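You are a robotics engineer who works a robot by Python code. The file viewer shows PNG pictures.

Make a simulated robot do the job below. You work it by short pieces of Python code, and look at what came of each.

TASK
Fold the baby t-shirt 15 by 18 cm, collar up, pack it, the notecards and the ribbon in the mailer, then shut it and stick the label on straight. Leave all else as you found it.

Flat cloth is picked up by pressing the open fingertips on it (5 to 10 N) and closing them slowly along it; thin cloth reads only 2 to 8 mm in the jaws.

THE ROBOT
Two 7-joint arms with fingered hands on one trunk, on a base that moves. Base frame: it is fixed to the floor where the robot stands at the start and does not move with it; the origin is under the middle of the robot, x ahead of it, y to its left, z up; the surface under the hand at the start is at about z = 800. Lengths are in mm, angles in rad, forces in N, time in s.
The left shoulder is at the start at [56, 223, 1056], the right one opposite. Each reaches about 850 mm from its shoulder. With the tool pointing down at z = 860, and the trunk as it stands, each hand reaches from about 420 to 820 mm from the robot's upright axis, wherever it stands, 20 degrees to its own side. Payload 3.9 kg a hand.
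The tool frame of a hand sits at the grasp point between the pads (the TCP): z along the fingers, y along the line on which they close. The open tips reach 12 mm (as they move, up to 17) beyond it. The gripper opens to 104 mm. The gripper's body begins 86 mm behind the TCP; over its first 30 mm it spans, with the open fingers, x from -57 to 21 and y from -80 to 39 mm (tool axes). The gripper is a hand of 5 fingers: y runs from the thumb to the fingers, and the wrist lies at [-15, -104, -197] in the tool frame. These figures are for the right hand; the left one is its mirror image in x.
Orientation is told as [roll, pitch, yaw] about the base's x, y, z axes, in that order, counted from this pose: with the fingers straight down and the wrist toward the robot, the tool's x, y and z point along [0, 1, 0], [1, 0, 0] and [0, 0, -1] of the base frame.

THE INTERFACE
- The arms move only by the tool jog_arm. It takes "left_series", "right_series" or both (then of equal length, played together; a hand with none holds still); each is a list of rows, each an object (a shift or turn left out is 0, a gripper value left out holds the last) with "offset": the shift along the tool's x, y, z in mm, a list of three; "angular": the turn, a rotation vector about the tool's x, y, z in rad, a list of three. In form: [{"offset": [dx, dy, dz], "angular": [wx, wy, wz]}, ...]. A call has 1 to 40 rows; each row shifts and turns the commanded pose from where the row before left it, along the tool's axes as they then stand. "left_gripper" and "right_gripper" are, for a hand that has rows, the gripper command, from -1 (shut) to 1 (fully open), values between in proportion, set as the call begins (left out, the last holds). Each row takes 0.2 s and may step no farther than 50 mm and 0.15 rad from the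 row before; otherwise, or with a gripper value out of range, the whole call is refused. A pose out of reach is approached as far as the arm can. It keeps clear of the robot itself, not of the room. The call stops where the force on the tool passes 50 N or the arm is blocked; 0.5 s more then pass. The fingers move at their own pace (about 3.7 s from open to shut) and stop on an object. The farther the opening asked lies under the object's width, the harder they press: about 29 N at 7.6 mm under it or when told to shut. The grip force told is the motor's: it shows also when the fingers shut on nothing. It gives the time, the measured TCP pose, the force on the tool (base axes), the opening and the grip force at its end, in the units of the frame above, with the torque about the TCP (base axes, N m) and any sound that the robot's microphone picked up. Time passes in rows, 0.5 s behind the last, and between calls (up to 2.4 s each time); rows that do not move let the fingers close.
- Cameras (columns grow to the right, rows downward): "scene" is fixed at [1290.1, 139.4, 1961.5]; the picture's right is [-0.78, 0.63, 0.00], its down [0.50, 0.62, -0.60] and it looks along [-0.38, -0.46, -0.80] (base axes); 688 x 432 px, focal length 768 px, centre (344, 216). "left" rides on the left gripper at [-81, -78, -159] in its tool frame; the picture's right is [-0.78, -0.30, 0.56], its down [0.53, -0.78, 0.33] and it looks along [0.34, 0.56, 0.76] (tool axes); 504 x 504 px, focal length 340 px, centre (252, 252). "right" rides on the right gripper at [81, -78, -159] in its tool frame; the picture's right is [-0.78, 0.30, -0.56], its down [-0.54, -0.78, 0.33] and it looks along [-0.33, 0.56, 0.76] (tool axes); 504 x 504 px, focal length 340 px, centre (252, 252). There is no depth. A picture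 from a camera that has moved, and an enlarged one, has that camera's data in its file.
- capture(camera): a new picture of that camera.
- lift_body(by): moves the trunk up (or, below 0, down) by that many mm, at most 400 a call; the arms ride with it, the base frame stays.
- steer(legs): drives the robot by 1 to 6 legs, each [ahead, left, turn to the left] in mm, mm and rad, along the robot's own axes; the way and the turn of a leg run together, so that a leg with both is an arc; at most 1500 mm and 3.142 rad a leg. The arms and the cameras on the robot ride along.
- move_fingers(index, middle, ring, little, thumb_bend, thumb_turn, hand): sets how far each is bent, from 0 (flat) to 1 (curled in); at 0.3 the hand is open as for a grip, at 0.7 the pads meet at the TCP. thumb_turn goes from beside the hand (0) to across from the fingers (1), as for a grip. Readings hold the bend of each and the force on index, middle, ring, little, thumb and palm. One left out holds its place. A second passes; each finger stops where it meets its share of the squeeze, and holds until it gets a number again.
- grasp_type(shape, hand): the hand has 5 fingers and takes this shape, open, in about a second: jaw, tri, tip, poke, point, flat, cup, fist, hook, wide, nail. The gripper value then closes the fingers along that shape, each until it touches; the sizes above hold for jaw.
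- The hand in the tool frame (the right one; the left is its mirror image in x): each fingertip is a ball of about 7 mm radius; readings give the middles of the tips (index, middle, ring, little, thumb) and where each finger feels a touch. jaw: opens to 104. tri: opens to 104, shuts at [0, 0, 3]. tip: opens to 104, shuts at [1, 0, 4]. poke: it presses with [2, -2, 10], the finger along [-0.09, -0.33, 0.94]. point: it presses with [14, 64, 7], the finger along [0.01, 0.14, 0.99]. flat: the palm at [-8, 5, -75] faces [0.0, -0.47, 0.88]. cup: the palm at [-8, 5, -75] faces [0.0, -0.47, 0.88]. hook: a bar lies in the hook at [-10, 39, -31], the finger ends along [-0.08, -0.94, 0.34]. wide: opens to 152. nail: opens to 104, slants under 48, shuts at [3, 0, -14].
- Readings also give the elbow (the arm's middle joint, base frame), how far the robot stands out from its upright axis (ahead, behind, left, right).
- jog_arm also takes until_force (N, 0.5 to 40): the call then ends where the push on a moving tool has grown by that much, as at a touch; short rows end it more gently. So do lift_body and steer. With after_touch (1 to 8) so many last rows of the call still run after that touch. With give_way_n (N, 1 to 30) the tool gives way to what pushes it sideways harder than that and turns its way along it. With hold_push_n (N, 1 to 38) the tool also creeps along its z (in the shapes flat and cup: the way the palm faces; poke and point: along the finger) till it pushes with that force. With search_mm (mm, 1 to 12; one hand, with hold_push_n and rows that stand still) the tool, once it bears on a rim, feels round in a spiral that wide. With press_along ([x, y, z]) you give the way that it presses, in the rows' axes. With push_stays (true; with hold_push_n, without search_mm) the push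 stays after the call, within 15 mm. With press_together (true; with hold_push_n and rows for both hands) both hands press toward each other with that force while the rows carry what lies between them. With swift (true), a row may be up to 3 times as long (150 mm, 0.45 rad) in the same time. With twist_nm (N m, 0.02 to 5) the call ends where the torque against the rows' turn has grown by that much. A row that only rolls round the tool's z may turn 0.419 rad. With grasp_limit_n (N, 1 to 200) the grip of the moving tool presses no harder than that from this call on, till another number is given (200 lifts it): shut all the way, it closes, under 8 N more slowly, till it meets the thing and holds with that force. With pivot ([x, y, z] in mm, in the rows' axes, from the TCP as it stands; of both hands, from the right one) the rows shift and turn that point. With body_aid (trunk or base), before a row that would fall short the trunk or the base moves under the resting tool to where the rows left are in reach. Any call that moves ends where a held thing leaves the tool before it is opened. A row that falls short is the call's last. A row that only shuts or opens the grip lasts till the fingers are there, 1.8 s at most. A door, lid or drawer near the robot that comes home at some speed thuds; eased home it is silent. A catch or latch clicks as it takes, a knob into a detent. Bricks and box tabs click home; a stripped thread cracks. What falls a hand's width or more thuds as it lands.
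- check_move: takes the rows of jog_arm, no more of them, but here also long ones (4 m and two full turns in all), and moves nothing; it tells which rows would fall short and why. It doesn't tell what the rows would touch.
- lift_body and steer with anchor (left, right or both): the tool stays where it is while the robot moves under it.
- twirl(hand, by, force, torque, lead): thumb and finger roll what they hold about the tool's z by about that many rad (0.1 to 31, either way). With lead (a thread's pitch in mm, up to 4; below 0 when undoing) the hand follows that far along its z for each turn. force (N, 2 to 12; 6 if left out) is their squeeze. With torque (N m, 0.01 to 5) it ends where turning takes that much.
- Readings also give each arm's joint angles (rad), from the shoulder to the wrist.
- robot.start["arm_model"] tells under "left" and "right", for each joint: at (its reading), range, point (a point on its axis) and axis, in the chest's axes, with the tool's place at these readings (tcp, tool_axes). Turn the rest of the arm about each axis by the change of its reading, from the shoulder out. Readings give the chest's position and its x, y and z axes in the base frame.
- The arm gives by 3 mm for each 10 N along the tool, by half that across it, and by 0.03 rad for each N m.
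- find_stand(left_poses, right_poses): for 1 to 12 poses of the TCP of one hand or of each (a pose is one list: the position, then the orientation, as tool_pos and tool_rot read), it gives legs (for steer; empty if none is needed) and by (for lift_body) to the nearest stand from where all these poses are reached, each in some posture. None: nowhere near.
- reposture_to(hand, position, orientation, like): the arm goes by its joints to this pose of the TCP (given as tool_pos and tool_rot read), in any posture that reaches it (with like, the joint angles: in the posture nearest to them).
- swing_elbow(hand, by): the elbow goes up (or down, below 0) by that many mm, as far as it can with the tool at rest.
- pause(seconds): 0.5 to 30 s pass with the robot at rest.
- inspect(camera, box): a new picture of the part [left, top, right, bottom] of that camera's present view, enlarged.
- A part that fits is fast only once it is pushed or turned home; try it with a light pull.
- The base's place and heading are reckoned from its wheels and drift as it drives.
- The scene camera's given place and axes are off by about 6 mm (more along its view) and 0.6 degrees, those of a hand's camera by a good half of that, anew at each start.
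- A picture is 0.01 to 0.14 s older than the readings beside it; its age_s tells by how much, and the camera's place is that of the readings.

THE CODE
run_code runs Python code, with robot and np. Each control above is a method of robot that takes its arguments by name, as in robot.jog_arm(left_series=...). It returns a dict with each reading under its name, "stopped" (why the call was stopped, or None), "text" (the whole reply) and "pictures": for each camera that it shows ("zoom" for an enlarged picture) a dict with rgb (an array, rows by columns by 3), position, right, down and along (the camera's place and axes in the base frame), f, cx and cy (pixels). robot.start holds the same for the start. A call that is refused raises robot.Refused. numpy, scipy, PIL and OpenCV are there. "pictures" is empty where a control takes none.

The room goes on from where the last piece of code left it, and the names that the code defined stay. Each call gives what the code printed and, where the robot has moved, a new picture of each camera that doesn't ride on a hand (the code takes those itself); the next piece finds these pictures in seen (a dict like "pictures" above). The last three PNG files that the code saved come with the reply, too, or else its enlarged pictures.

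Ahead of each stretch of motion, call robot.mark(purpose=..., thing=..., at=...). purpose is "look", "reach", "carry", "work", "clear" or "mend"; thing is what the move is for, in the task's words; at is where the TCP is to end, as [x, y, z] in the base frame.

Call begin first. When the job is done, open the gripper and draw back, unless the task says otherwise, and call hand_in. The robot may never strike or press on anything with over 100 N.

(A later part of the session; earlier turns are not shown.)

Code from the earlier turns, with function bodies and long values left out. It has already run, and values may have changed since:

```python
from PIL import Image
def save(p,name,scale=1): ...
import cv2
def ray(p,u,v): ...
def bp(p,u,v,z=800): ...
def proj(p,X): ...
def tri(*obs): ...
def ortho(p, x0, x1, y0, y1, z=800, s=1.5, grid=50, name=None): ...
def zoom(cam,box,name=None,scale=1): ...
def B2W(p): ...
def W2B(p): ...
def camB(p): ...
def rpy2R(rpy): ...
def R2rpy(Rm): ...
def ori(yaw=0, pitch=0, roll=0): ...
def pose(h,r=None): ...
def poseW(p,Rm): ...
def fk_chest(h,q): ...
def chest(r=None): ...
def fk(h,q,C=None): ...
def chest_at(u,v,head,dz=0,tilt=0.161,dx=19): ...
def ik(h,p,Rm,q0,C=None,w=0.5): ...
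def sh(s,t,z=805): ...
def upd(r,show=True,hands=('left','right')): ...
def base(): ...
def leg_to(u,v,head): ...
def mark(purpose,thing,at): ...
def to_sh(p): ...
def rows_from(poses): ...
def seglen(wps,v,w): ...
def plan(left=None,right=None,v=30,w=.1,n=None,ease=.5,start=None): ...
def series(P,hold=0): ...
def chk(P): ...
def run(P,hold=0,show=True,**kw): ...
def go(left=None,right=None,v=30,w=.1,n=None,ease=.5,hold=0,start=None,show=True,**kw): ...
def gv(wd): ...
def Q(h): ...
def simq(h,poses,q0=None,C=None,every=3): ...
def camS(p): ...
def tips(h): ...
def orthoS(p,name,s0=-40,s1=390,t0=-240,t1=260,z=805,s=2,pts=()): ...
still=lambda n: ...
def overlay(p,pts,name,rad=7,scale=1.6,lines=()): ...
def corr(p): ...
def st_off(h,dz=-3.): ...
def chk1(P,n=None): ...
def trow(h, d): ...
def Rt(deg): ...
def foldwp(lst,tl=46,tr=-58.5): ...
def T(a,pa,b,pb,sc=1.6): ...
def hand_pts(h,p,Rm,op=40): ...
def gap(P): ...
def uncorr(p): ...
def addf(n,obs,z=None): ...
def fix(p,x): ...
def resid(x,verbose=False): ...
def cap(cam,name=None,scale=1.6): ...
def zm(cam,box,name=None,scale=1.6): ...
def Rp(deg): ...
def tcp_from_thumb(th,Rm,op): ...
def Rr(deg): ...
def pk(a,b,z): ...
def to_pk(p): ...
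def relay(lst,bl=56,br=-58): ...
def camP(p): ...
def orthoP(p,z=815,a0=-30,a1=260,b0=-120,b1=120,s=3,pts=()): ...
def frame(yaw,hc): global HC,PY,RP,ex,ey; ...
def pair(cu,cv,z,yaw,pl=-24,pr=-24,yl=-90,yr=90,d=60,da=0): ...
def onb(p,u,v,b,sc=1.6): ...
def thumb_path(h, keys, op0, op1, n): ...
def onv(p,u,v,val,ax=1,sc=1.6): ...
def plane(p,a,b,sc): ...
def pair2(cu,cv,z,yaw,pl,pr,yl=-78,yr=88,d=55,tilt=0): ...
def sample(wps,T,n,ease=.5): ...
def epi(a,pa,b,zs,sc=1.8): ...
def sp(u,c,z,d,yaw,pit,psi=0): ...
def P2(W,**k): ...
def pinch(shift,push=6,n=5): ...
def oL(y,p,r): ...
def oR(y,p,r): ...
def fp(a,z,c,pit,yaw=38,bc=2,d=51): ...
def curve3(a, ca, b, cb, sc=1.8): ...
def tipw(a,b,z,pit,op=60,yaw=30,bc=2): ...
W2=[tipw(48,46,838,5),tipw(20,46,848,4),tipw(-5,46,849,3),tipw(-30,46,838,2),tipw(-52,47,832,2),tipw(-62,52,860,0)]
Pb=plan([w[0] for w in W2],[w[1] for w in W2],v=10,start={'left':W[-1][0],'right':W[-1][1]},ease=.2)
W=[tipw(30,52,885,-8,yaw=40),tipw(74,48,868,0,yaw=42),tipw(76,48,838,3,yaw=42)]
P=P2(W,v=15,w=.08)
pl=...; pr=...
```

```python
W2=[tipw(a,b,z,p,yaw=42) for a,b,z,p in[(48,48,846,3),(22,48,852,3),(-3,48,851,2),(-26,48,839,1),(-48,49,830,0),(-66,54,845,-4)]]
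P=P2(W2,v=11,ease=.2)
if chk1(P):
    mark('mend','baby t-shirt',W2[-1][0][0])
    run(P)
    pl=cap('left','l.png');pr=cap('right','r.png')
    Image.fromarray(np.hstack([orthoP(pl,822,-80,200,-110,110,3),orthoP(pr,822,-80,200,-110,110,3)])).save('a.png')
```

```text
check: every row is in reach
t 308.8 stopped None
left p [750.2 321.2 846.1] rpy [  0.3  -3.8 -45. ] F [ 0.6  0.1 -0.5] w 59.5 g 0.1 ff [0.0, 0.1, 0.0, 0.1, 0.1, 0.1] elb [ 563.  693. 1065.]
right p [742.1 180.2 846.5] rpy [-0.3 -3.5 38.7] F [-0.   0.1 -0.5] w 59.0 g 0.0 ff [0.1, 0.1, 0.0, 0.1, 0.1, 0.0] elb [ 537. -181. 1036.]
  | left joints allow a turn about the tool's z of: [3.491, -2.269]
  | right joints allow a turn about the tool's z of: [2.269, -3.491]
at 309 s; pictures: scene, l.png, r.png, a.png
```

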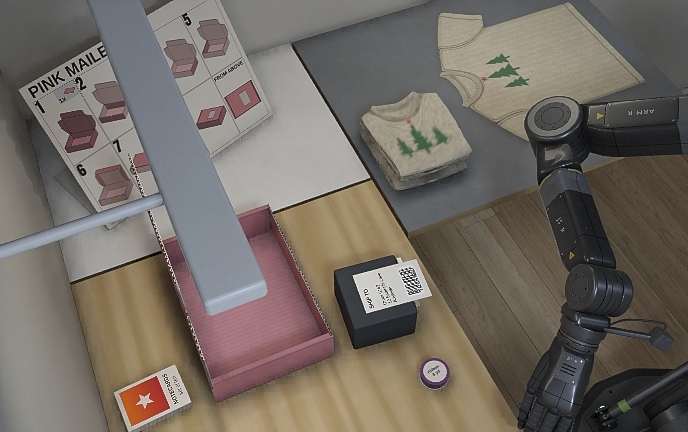

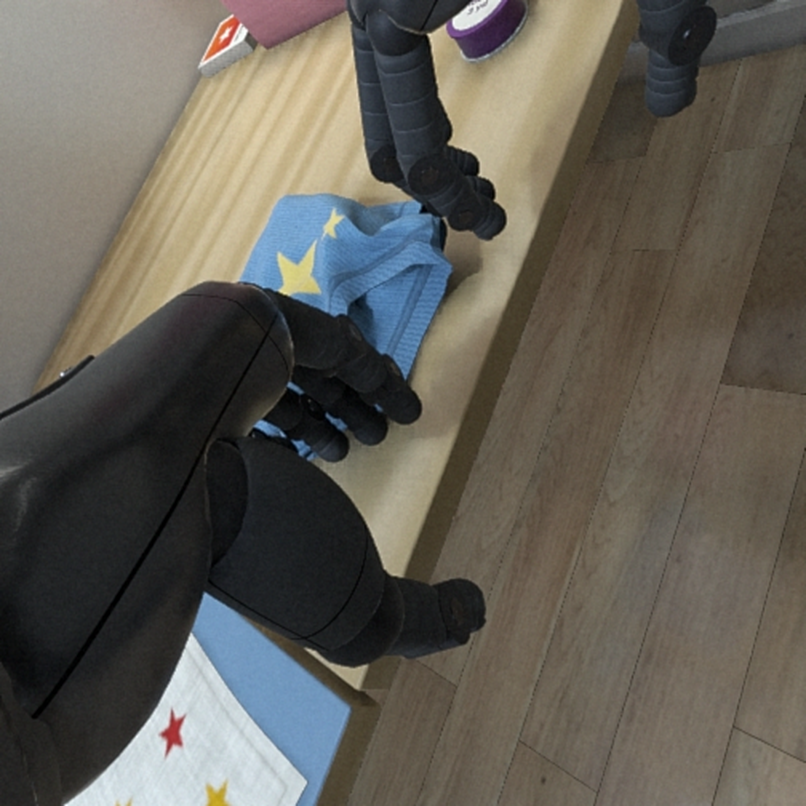

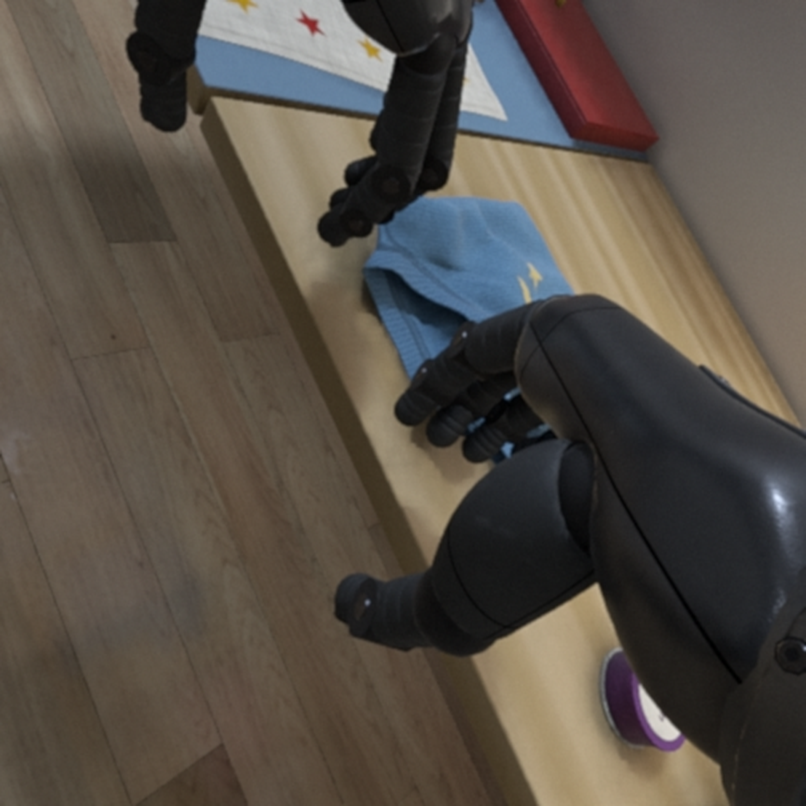

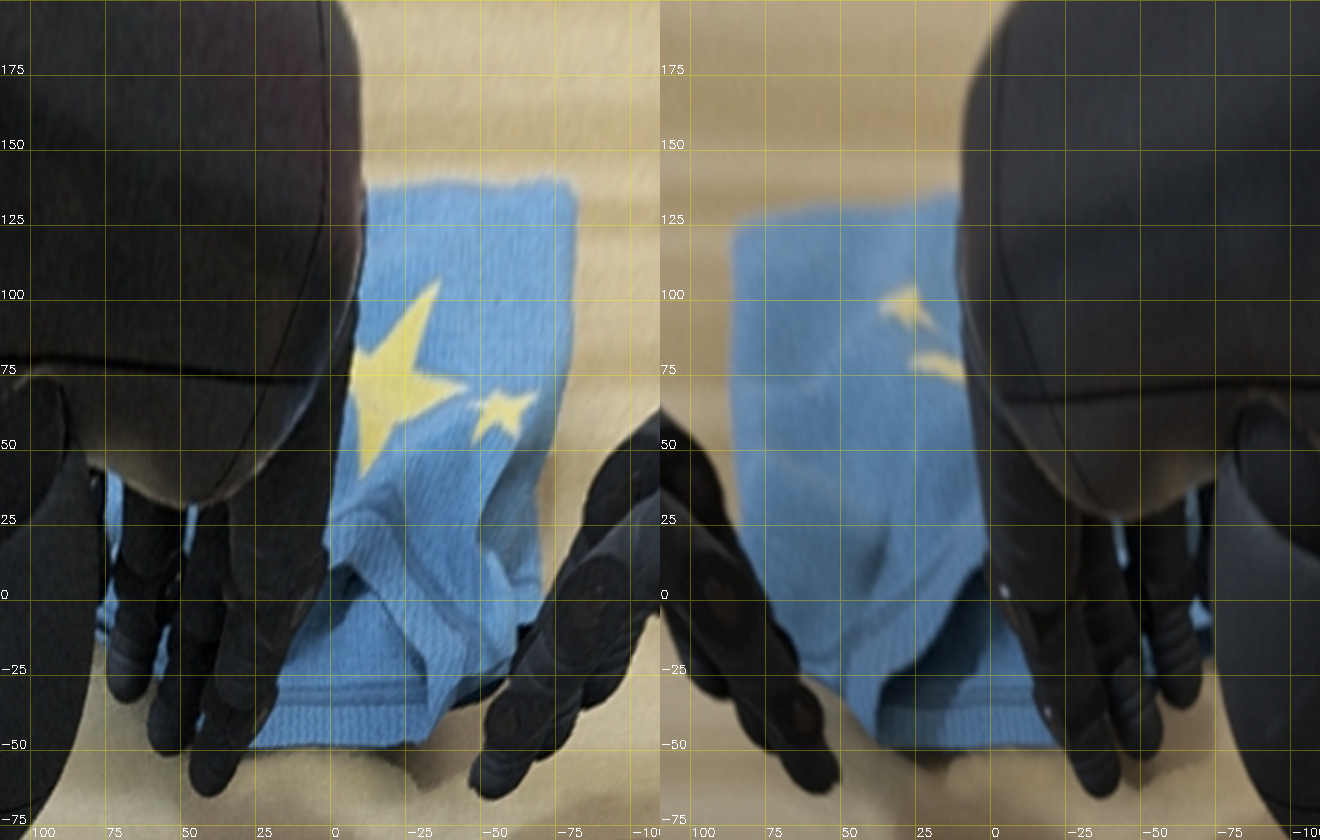

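```python
W=[tipw(-35,60,875,-12,yaw=38),tipw(10,54,872,-20,yaw=36)]
P=P2(W,v=14,w=.07)
print(gap(P))
if chk1(P):
    mark('reach','baby t-shirt',W[-1][0][0])
    run(P)
    pl=cap('left','l.png');pr=cap('right','r.png')
    Image.fromarray(np.hstack([orthoP(pl,806,-90,200,-110,110,3),orthoP(pr,806,-90,200,-110,110,3)])).save('a.png')
```

```text
[56. 62. 68. 74. 77. 76. 73. 70.]
check: every row is in reach
t 310.8 stopped None
left p [824.5 313.2 863.6] rpy [ -0.3 -19.9 -39.2] F [ 0.7  0.2 -0.6] w 59.5 g 0.0 ff [0.1, 0.0, 0.1, 0.1, 0.0, 0.0] elb [ 554.  691. 1043.]
right p [817.8 180.7 863.5] rpy [  0.  -20.1  32.8] F [-0.7  0.6 -1. ] w 59.0 g 0.1 ff [0.0, 0.0, 0.0, 0.0, 0.1, 0.0] elb [ 526. -180. 1015.]
  | left joints allow a turn about the tool's z of: [0.349, -1.745]
  | right joints allow a turn about the tool's z of: [1.745, -0.524]
at 311 s; pictures: scene, l.png, r.png, a.png
```

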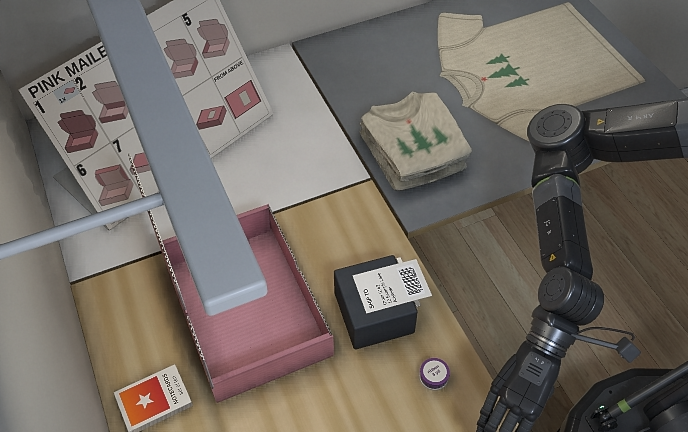

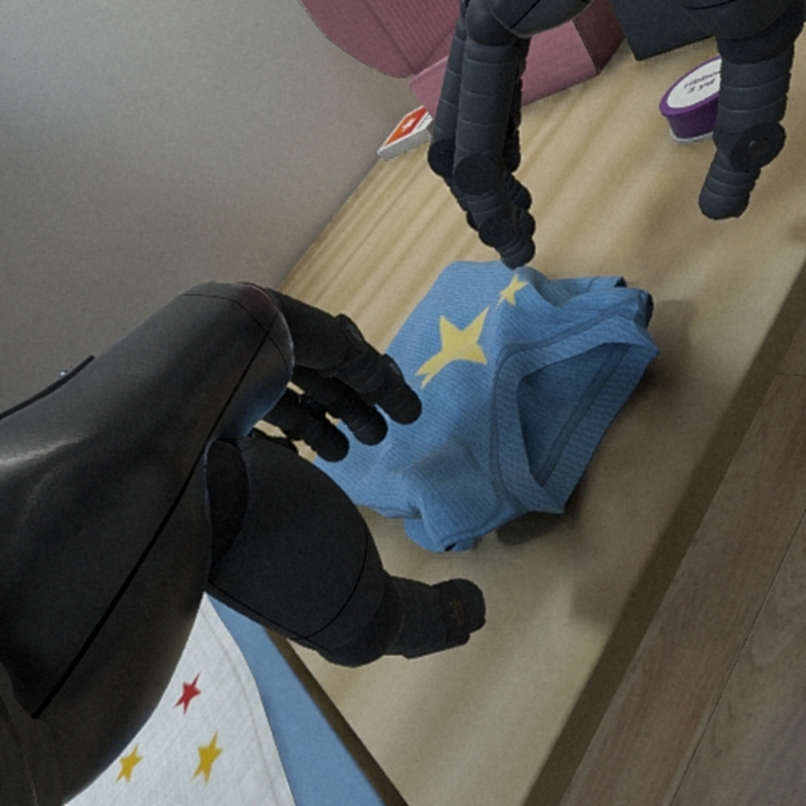

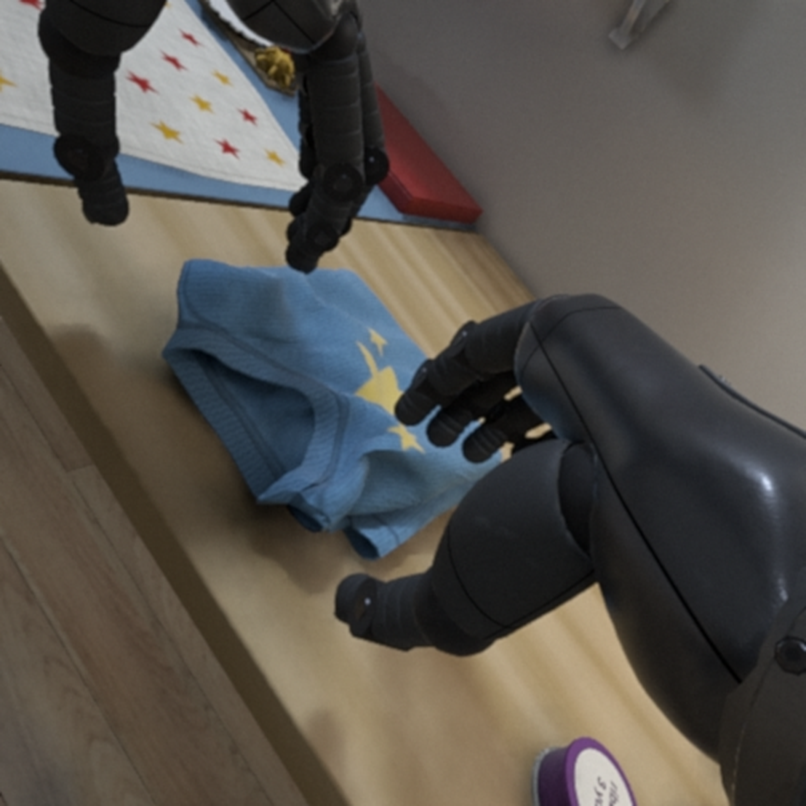

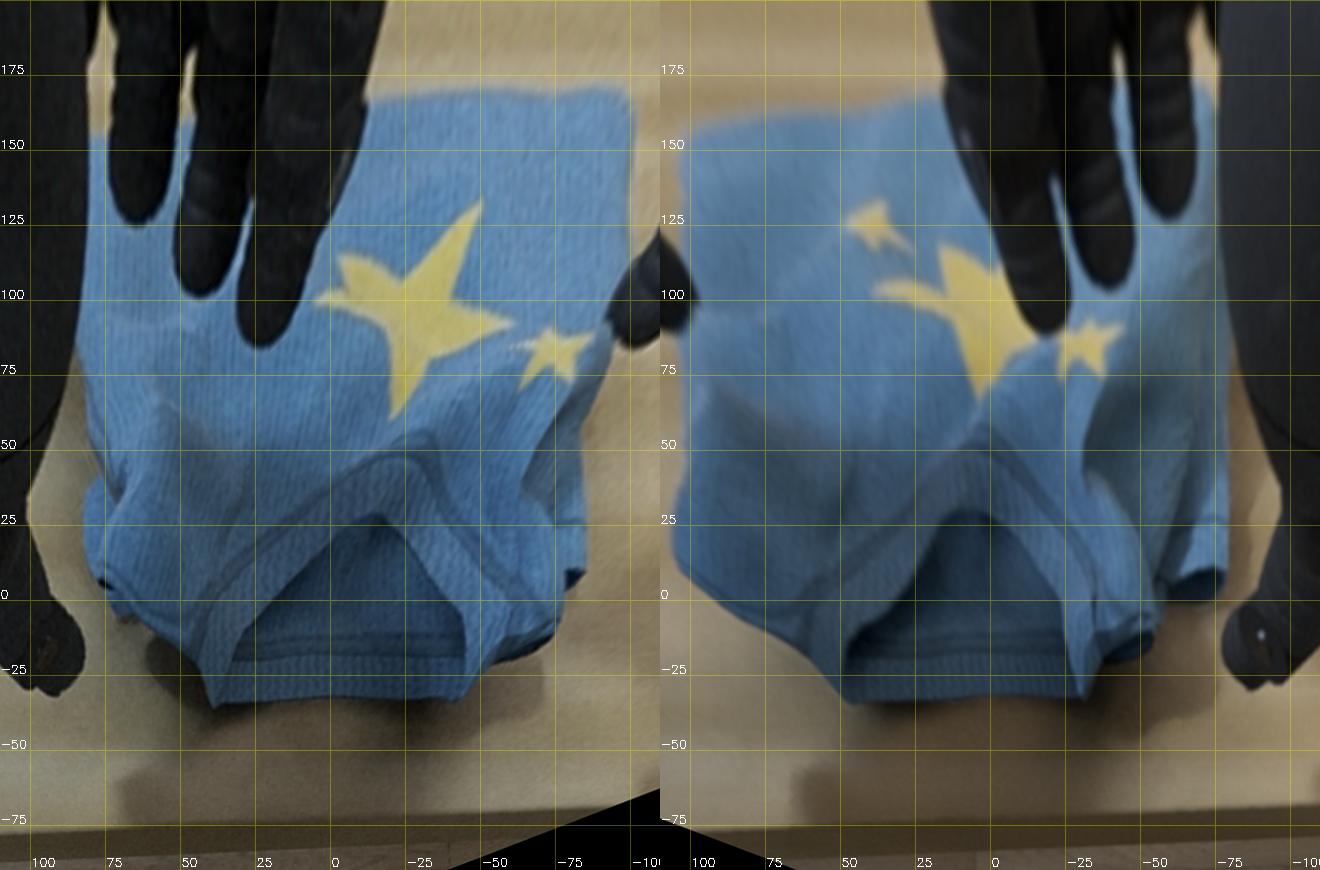

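```python
for n,a,b in[('collar R',(657,355),(258,500)),('collar L',(564,513),(163,354)),('L shoulder',(440,550),(186,262)),('hem R roll',(622,278),(378,557)),('R sleeve',(652,300),(318,532)),('star',(487,365),(388,366))]:
    X,r_=T(pl,a,pr,b);print(n,to_pk(X).round(0),np.round(r_,1))
print('edge',bp(pl,806/1.6,322/1.6,801),bp(pl,527/1.6,800/1.6,801),bp(pr,0,262/1.6,801),bp(pr,328/1.6,800/1.6,801))
print('fold',[to_pk(bp(pl,x/1.6,y/1.6,815)).round(0) for x,y in[(450,263),(400,330)]],[to_pk(bp(pr,x/1.6,y/1.6,815)).round(0) for x,y in[(352,270),(420,350)]])
zl=zm('left',[230,260,400,380],'l.png',1.8)
zr=zm('right',[130,250,300,370],'r.png',1.8)
```

```text
collar R [-42. -33. 817.] [0.3 0.3]
collar L [-42.  41. 815.] [0.7 0.7]
L shoulder [-16.  79. 831.] [0.1 0.1]
hem R roll [  2. -78. 813.] [0.4 0.4]
R sleeve [-30. -56. 823.] [0. 0.]
star [ 28.  -6. 845.] [11.9 11.9]
edge [765.67 180.51 801.  ] [777.63 372.59 801.  ] [779.03 351.34 801.  ] [771.52 115.83 801.  ]
fold [array([152., -91., 815.]), array([152., -29., 815.])] [array([138.,  94., 815.]), array([148.,  20., 815.])]
at 311 s; pictures: l.png, r.png
```

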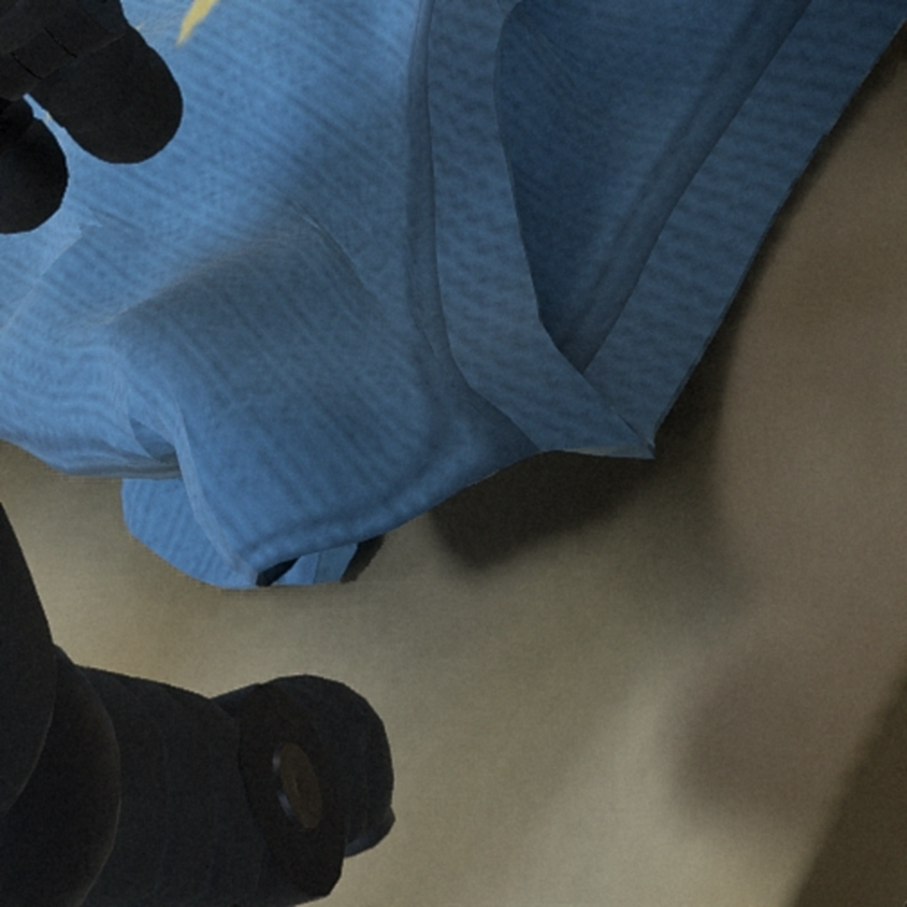

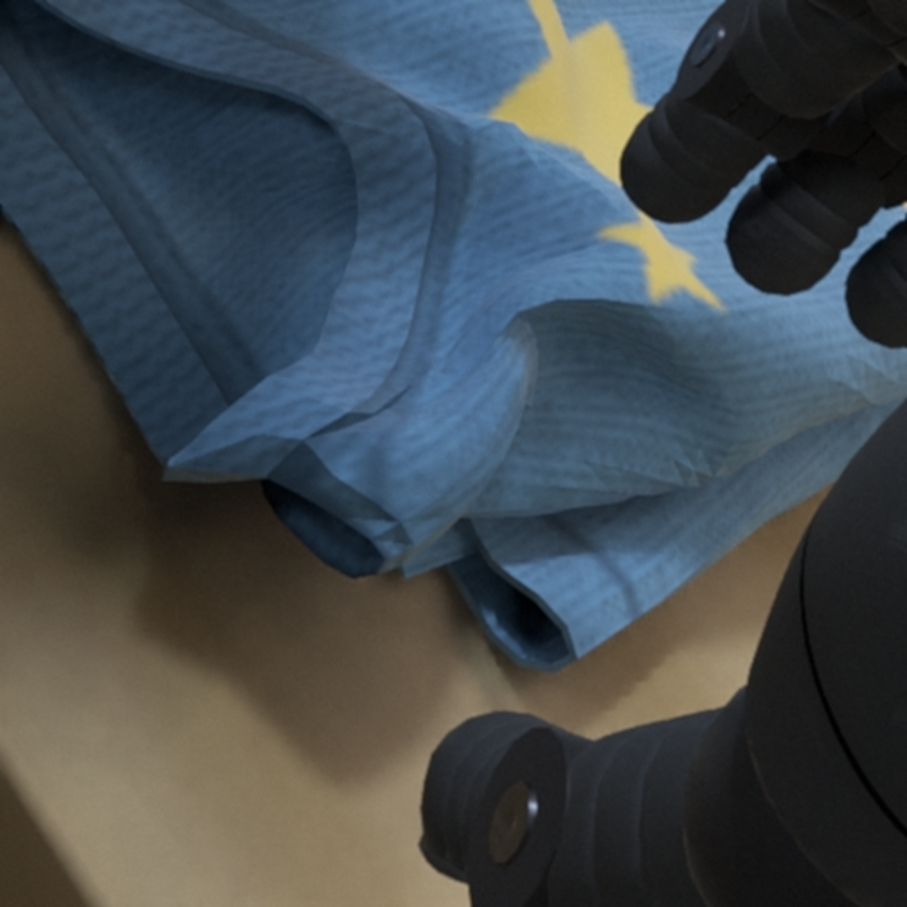

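```python
def tb(u,z,pit,op,yaw=36,vl=301,vr=188):
    RL_,RR_=ori(-yaw,pit),ori(yaw,pit)
    return (np.array([u,vl,z])-RL_@[11,op/2+7,4],RL_),(np.array([u,vr,z])-RR_@[-11,op/2+7,4],RR_)
W=[tb(875,850,-8,59),tb(877,822,-2,59)]
P=P2(W,v=10,w=.06)
Pp=plan([tb(795,820,-2,59)[0],tb(795,820,-28,59)[0],tb(795,820,-55,59)[0]],[tb(795,820,-2,59)[1],tb(795,820,-28,59)[1],tb(795,820,-55,59)[1]],start={'left':W[-1][0],'right':W[-1][1]},v=20)
print(gap(P),gap(Pp)); simq('left',P['left']+Pp['left'],every=5); simq('right',P['right']+Pp['right'],every=5)
ok=chk1({h:P[h]+Pp[h][1:] for h in P})
if ok and gap(P).min()>8:
    mark('work','baby t-shirt',tb(795,820,-2,59)[0][0])
    run(P,until_force=3)
    for h in('left','right'): print(tips(h).round(0))
```

```text
[71. 70. 68. 66. 63. 61. 58. 57.] [57. 57. 57. 57. 57. 58. 65. 71. 78. 85. 86. 86. 86. 85. 85.]
left 0 [825. 313. 864.] [ 1.07  0.83 -1.36  1.91  0.55 -0.64  0.75] 0.0 0.0 elb [ 556.  692. 1042.] wr [ 707.  430. 1014.]
left 5 [840. 314. 841.] [ 1.2   0.7  -1.44  1.75  0.82 -0.85  0.63] 0.0 0.0 elb [ 593.  657. 1057.] wr [ 749.  398. 1027.]
left 10 [803. 314. 824.] [ 1.17  0.72 -1.46  1.84  0.78 -0.92  0.7 ] 0.0 0.0 elb [ 587.  661. 1051.] wr [ 722.  391. 1018.]
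left 15 [760. 313. 815.] [ 0.91  0.85 -1.39  2.06  0.27 -0.78  0.97] 0.0 0.0 elb [ 531.  697. 1013.] wr [642. 417. 973.]
left 20 [766. 308. 796.] [ 0.09  0.62 -0.67  1.88 -0.81 -0.15  1.32] 0.0 0.0 elb [379. 652. 888.] wr [600. 447. 853.]
left 22 [769. 306. 792.] [-0.08  0.35 -0.37  1.78 -0.87  0.18  1.14] 0.0 0.0 elb [327. 580. 851.] wr [599. 449. 820.]
right 0 [818. 181. 863.] [ 1.01  0.7  -1.29  1.89  0.47 -0.76  0.77] 0.0 0.0 elb [ 526. -179. 1016.] wr [ 687.   78. 1013.]
right 5 [840. 175. 841.] [ 1.19  0.59 -1.39  1.65  0.89 -0.84  0.49] 0.0 0.0 elb [ 567. -151. 1047.] wr [ 749.   91. 1027.]
right 10 [803. 175. 824.] [ 1.16  0.61 -1.42  1.75  0.84 -0.92  0.56] 0.0 0.0 elb [ 559. -157. 1041.] wr [ 722.   98. 1018.]
right 15 [760. 176. 815.] [ 0.9   0.76 -1.34  1.99  0.38 -0.74  0.79] 0.0 0.0 elb [ 498. -194. 1001.] wr [642.  72. 973.]
right 20 [766. 181. 796.] [ 0.18  0.58 -0.73  1.82 -0.37 -0.08  0.89] 0.0 0.0 elb [ 361. -142.  885.] wr [600.  42. 853.]
right 22 [769. 183. 792.] [ 0.07  0.43 -0.56  1.71 -0.41  0.16  0.79] 0.0 0.0 elb [ 334. -101.  861.] wr [599.  40. 820.]
check: every row is in reach
t 313.4 stopped None
left p [841.5 313.8 824.9] rpy [ -0.2  -2.2 -36.1] F [0.6 0.4 0.1] w 59.5 g 0.0 ff [0.0, 0.1, 0.0, 0.0, 0.1, 0.0] elb [ 598.  647. 1056.]
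right p [841.  175.8 824.9] rpy [ 0.2 -2.1 36.3] F [-0.2  0.   0.3] w 59.0 g 0.0 ff [0.1, 0.0, 0.0, 0.1, 0.0, 0.1] elb [ 574. -142. 1046.]
  | left joints allow a turn about the tool's z of: [2.269, -3.142]
  | right joints allow a turn about the tool's z of: [2.793, -1.745]
[[867. 288. 822.]
 [878. 301. 823.]
 [887. 314. 826.]
 [898. 326. 838.]
 [811. 336. 820.]]
[[868. 203. 822.]
 [878. 189. 823.]
 [888. 176. 824.]
 [897. 166. 839.]
 [811. 153. 821.]]
at 313 s; pictures: scene
```

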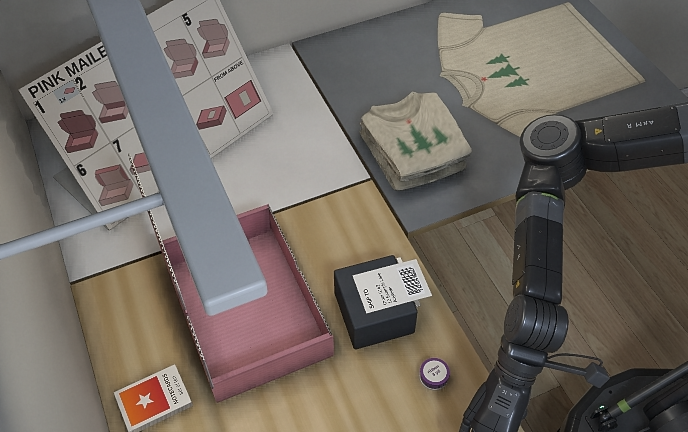

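```python
W=[tb(873,818.5,-2,59),tb(835,818.5,-2,59),tb(797,818.5,-2,59)]
P={h:sample([pose(h)]+[w[i] for w in W],[2,4.5,4.5],11,.3) for i,h in enumerate(('left','right'))}
run(P)
pl=cap('left','l.png');pr=cap('right','r.png')
Image.fromarray(np.hstack([ortho(pl,700,960,130,360,z=808,s=2.8,grid=25),ortho(pr,700,960,130,360,z=808,s=2.8,grid=25)])).save('a.png')
```

```text
t 316.0 stopped None
left p [761.1 313.2 820.7] rpy [  0.3  -2.2 -35.5] F [ 0.5 -0.1  0.1] w 61.6 g 0.1 ff [0.0, 0.1, 0.0, 0.0, 0.0, 0.0] elb [ 572.  672. 1046.]
right p [761.5 175.  821.2] rpy [ 0.2 -2.1 35.8] F [ 0.3 -0.3 -0.1] w 59.4 g 0.0 ff [0.1, 0.1, 0.0, 0.0, 0.0, 0.0] elb [ 543. -173. 1035.]
  | left joints allow a turn about the tool's z of: [3.491, -2.269]
  | right joints allow a turn about the tool's z of: [2.443, -3.316]
at 316 s; pictures: scene, l.png, r.png, a.png
```

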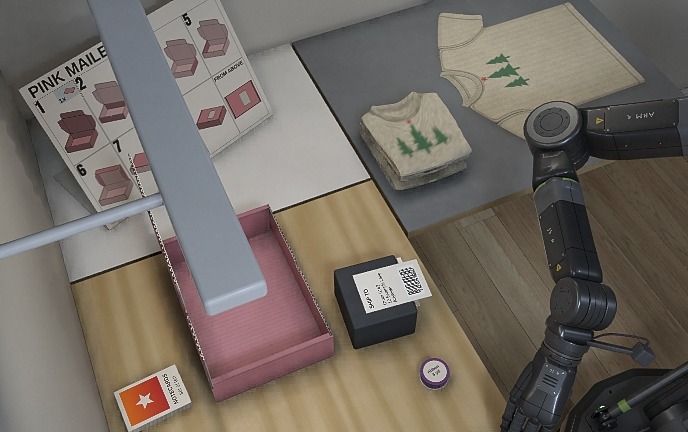

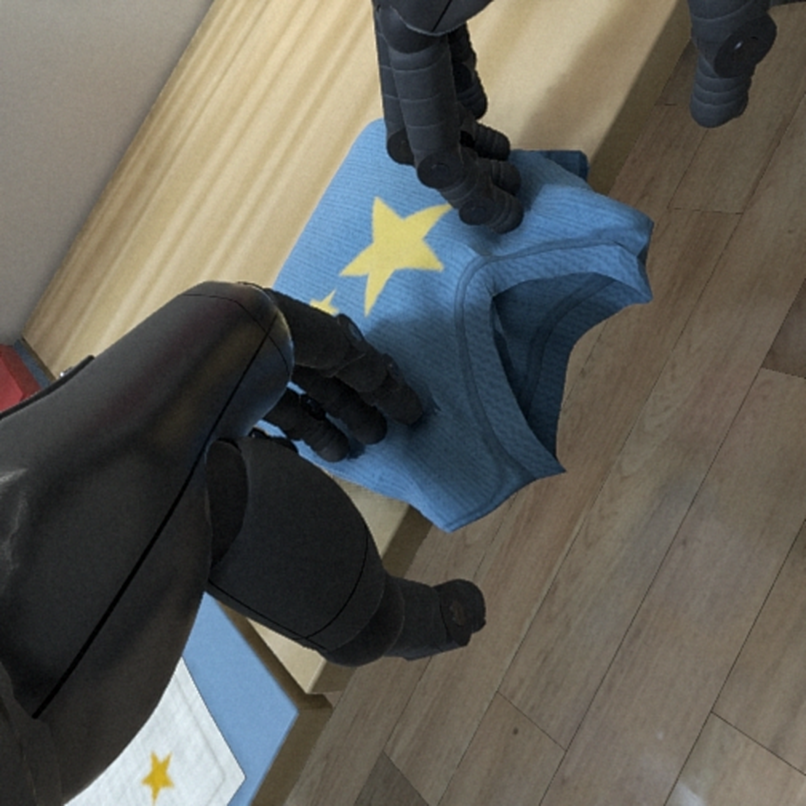

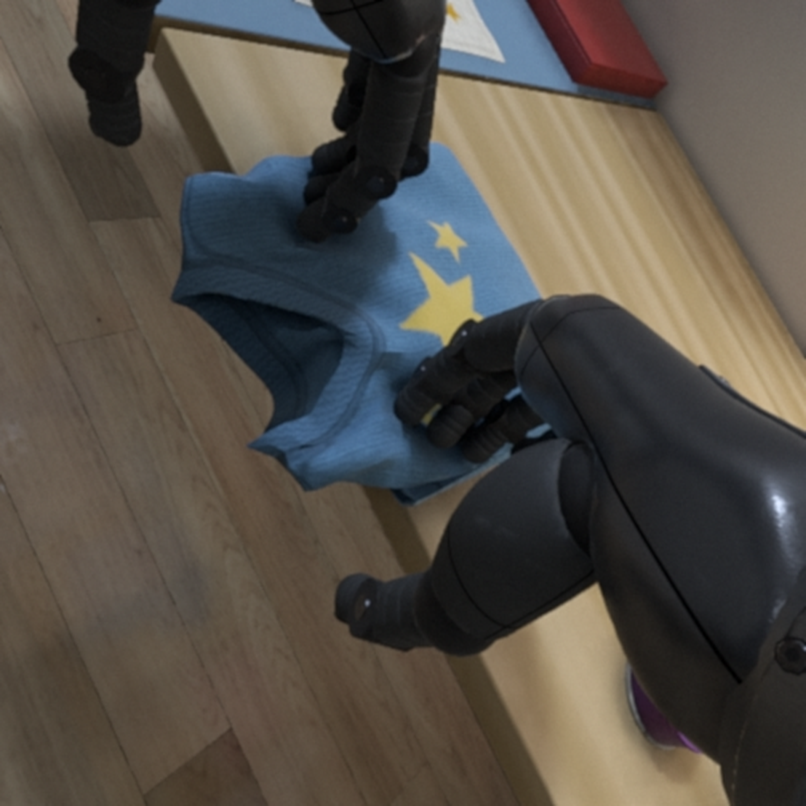

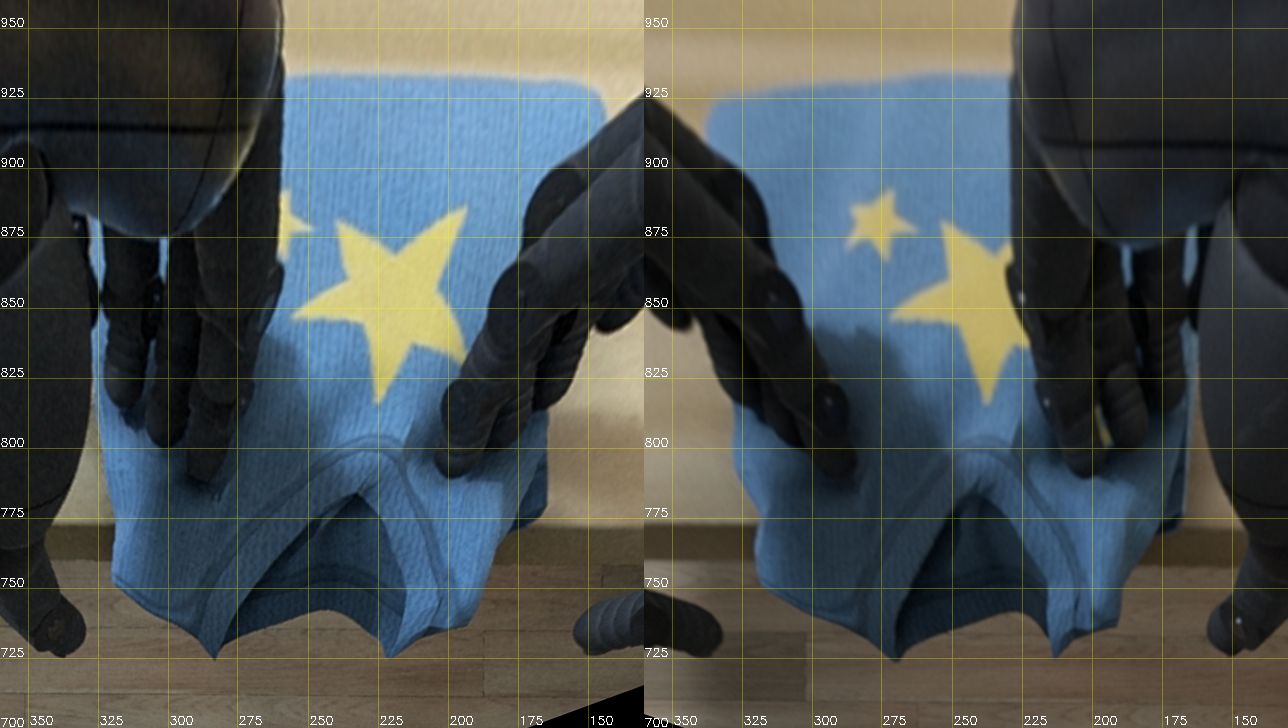

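```python
W=[tb(803,822,-2,60),tb(820,821,-2,60)]
run(P2(W,v=7),show=False)
upd(robot.jog_arm(left_series=still(4),right_series=still(4),hold_push_n=5))
pl=cap('left');pr=cap('right')
o1=np.hstack([ortho(pl,700,960,130,360,z=808,s=2,grid=25),ortho(pr,700,960,130,360,z=808,s=2,grid=25)])
upd(robot.jog_arm(left_series=[trow('left',[-5,0,0])]*5,right_series=[trow('right',[-5,0,0])]*5,hold_push_n=5))
pl=cap('left','l.png');pr=cap('right','r.png')
o2=np.hstack([ortho(pl,700,960,130,360,z=808,s=2,grid=25),ortho(pr,700,960,130,360,z=808,s=2,grid=25)])
Image.fromarray(np.vstack([o1,o2])).save('a.png')
for h in('left','right'): print(tips(h).round(0))
```

```text
t 319.3 stopped None
left p [784.1 313.3 816.9] rpy [  0.2  -2.3 -36.6] F [0.2 0.1 3.1] w 61.6 g 0.0 ff [0.0, 0.0, 0.0, 0.0, 0.0, 0.0] elb [ 578.  666. 1047.]
right p [782.9 175.7 817.8] rpy [-0.5 -2.2 35.8] F [-0.4 -1.2  3.7] w 59.0 g 0.1 ff [0.0, 0.1, 0.0, 0.1, 0.1, 0.1] elb [ 551. -164. 1035.]
  | left joints allow a turn about the tool's z of: [3.316, -2.443]
  | right joints allow a turn about the tool's z of: [2.618, -3.142]
t 320.7 stopped None
left p [760.6 313.1 815.6] rpy [  0.3  -2.5 -36.5] F [1.8 0.4 4.1] w 62.1 g 0.1 ff [0.0, 0.1, 0.0, 0.1, 0.0, 0.1] elb [ 569.  672. 1042.]
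right p [758.8 176.3 817.3] rpy [-0.6 -2.5 35.8] F [1.5 0.3 4.7] w 59.2 g 0.0 ff [0.0, 0.1, 0.0, 0.0, 0.0, 0.0] elb [ 541. -172. 1030.]
  | left joints allow a turn about the tool's z of: [3.491, -2.269]
  | right joints allow a turn about the tool's z of: [1.396, -3.316]
[[787. 286. 813.]
 [798. 299. 813.]
 [806. 313. 817.]
 [817. 324. 829.]
 [731. 335. 811.]]
[[786. 203. 815.]
 [797. 190. 815.]
 [806. 176. 817.]
 [815. 166. 832.]
 [729. 154. 813.]]
at 322 s; pictures: scene, l.png, r.png, a.png
```

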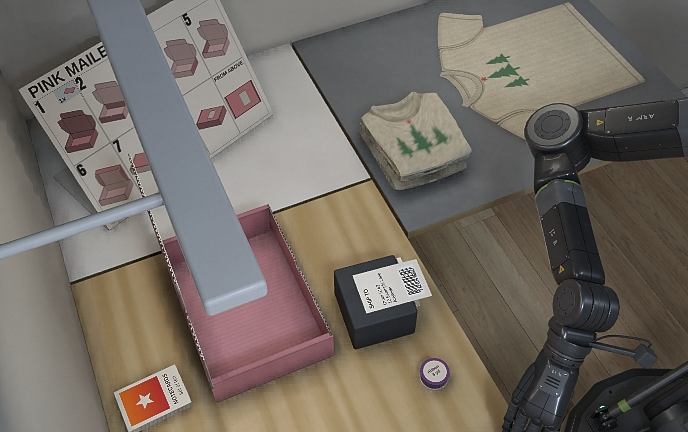

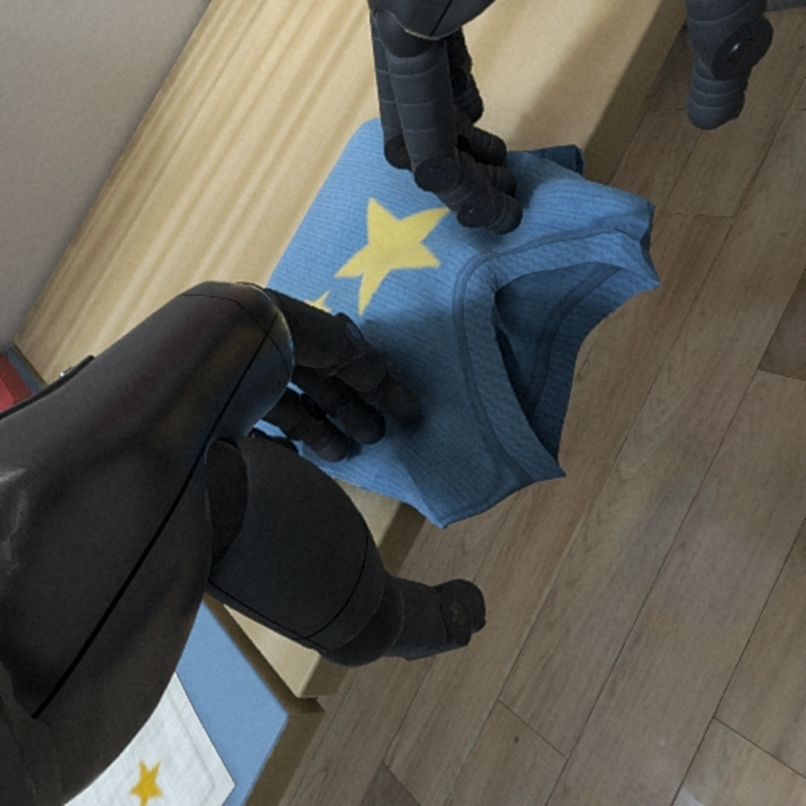

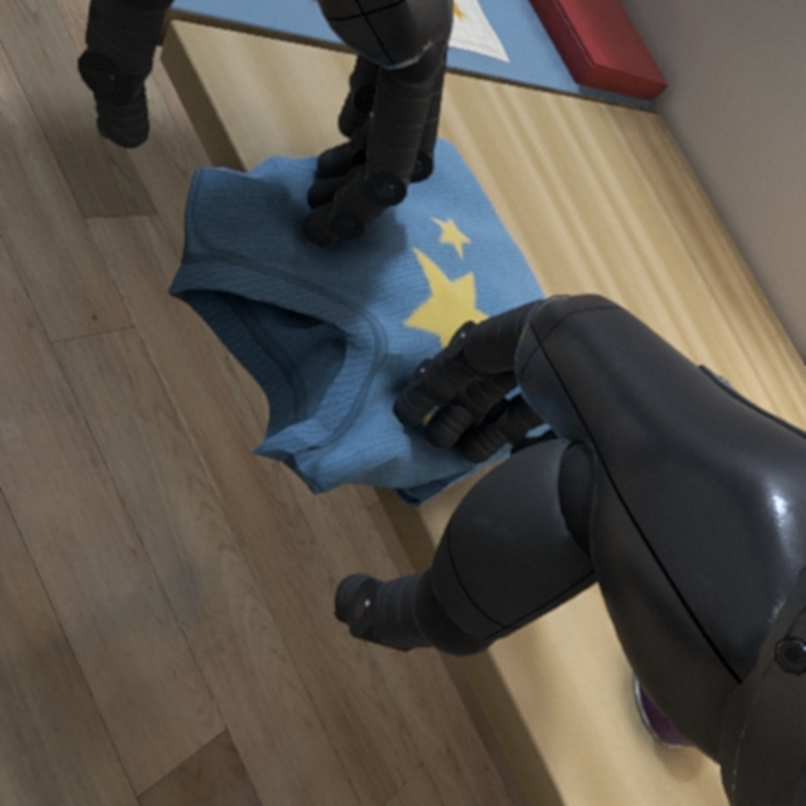

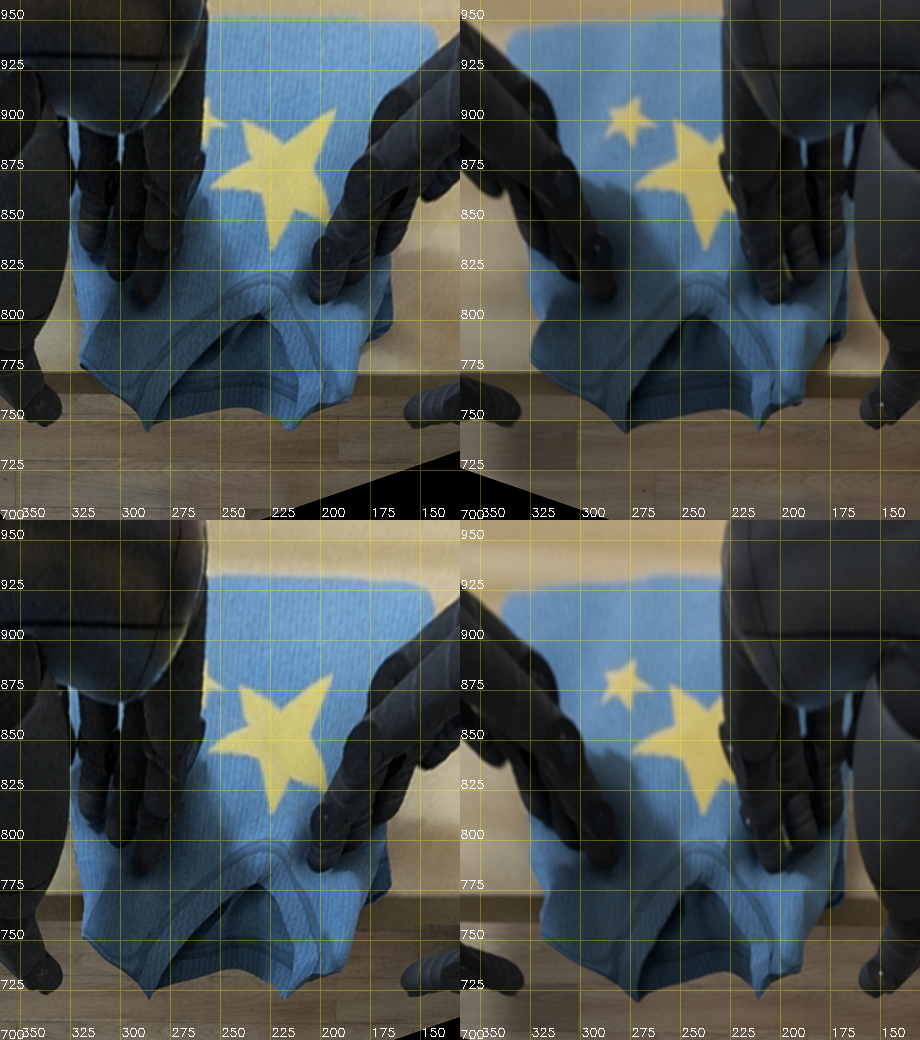

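```python
k=dict(vl=301,vr=190)
W=[tb(798,836,-4,60,**k),tb(806,845,-6,60,**k),tb(811,834,-8,60,**k),tb(809,817,-8,60,**k),tb(796,817,-14,60,**k),tb(794,818,-34,60,**k),tb(794,818,-55,60,**k)]
P={h:sample([st_off(h,-1)]+[w[i] for w in W],[2,1.5,1.5,2.5,3,4,4],20,.15) for i,h in enumerate(('left','right'))}
print(gap(P)); print([ (p+R_@[0,-38,2]).round(0) for p,R_ in P['left'][::2]])
if chk1(P):
    mark('reach','baby t-shirt',W[-1][0][0])
    run(P)
    pl=cap('left','l.png');pr=cap('right','r.png')
    for h in('left','right'): print(tips(h).round(0))
```

```text
[55. 56. 57. 58. 60. 61. 62. 62. 62. 63. 65. 67. 71. 76. 80. 85. 85. 84. 84. 84. 83.]
[array([730., 336., 811.]), array([731., 336., 830.]), array([739., 336., 839.]), array([744., 336., 823.]), array([743., 336., 809.]), array([734., 336., 804.]), array([731., 335., 797.]), array([734., 332., 785.]), array([738., 328., 775.]), array([744., 323., 765.]), array([751., 318., 758.])]
check: every row is in reach
t 328.0 stopped None
left p [765.4 307.1 788.9] rpy [ -0.1 -54.5 -35.9] F [ 0.2 -0.3  0.2] w 61.4 g 0.1 ff [0.1, 0.0, 0.1, 0.1, 0.1, 0.0] elb [313. 554. 846.]
right p [766.1 183.3 788.2] rpy [  0.3 -54.7  35.9] F [-3.1  2.2 -1.3] w 59.8 g 0.1 ff [0.1, 0.0, 0.1, 0.0, 0.0, 0.0] elb [331. -99. 859.]
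  | left joints allow a turn about the tool's z of: [4.712, -1.222]
  | right joints allow a turn about the tool's z of: [0.873, -4.538]
[[782. 288. 817.]
 [792. 302. 817.]
 [799. 316. 820.]
 [801. 334. 828.]
 [750. 318. 756.]]
[[783. 203. 817.]
 [792. 189. 816.]
 [802. 174. 818.]
 [801. 157. 828.]
 [750. 172. 756.]]
at 328 s; pictures: scene, l.png, r.png
```

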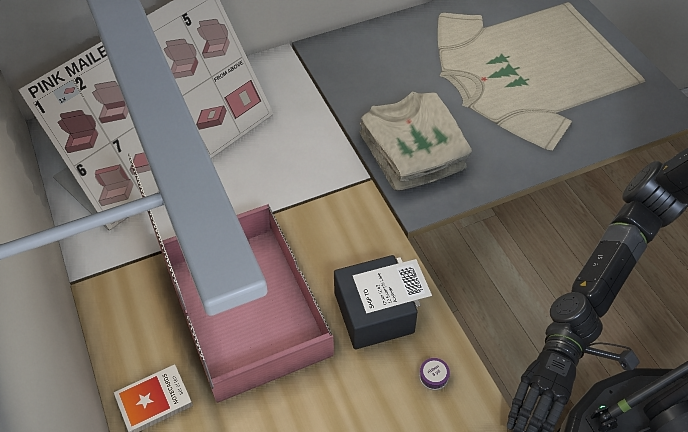

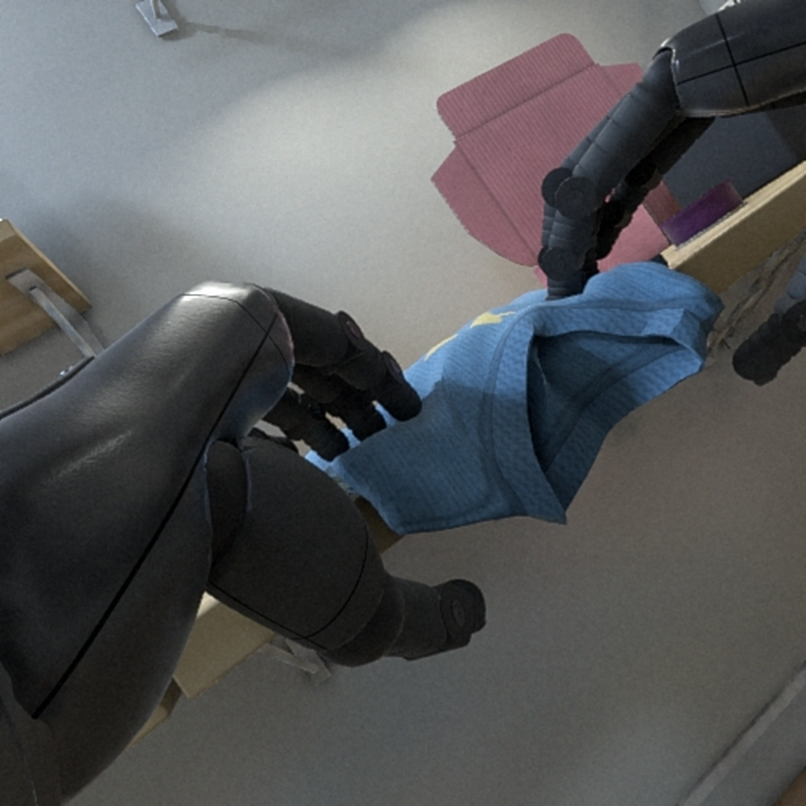

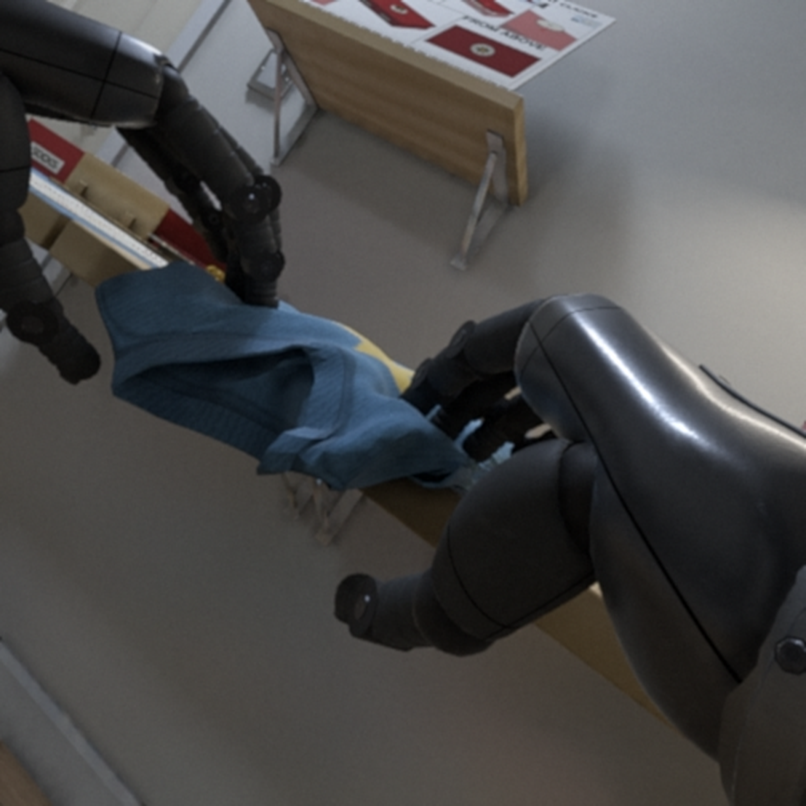

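```python
zl=zm('left',[180,250,290,360],'l.png',1.8)
zr=zm('right',[195,240,315,360],'r.png',1.8)
for n,a,b in[('collar R',(704,365),(257,472)),('collar L',(565,522),(112,393)),('L shoulder',(400,533),(97,288)),('R sh',(722,305),(335,490))]:
    X,r_=T(pl,a,pr,b);print(n,X.round(0),np.round(r_,1))
for p_,nm in((zl,'l.png'),(zr,'r.png')):
    im=np.array(Image.open(nm).convert('RGB'))
    for (u,z),c in(((777,801),(255,255,0)),((777,771),(255,128,0)),((760,803),(255,0,0))):
        for v in range(140,350,10):
            q=proj(p_,[u,v,z])*1.8; cv2.circle(im,(int(q[0]),int(q[1])),2,c,-1)
            if v%20==0 and z==801: cv2.putText(im,str(v),(int(q[0]),int(q[1])),0,.45,c,1)
    Image.fromarray(im).save(nm)
```

```text
collar R [725. 215. 774.] [0. 0.]
collar L [733. 282. 761.] [0.2 0.2]
L shoulder [742. 323. 786.] [0.4 0.4]
R sh [728. 192. 784.] [0.8 0.8]
at 328 s; pictures: l.png, r.png
```

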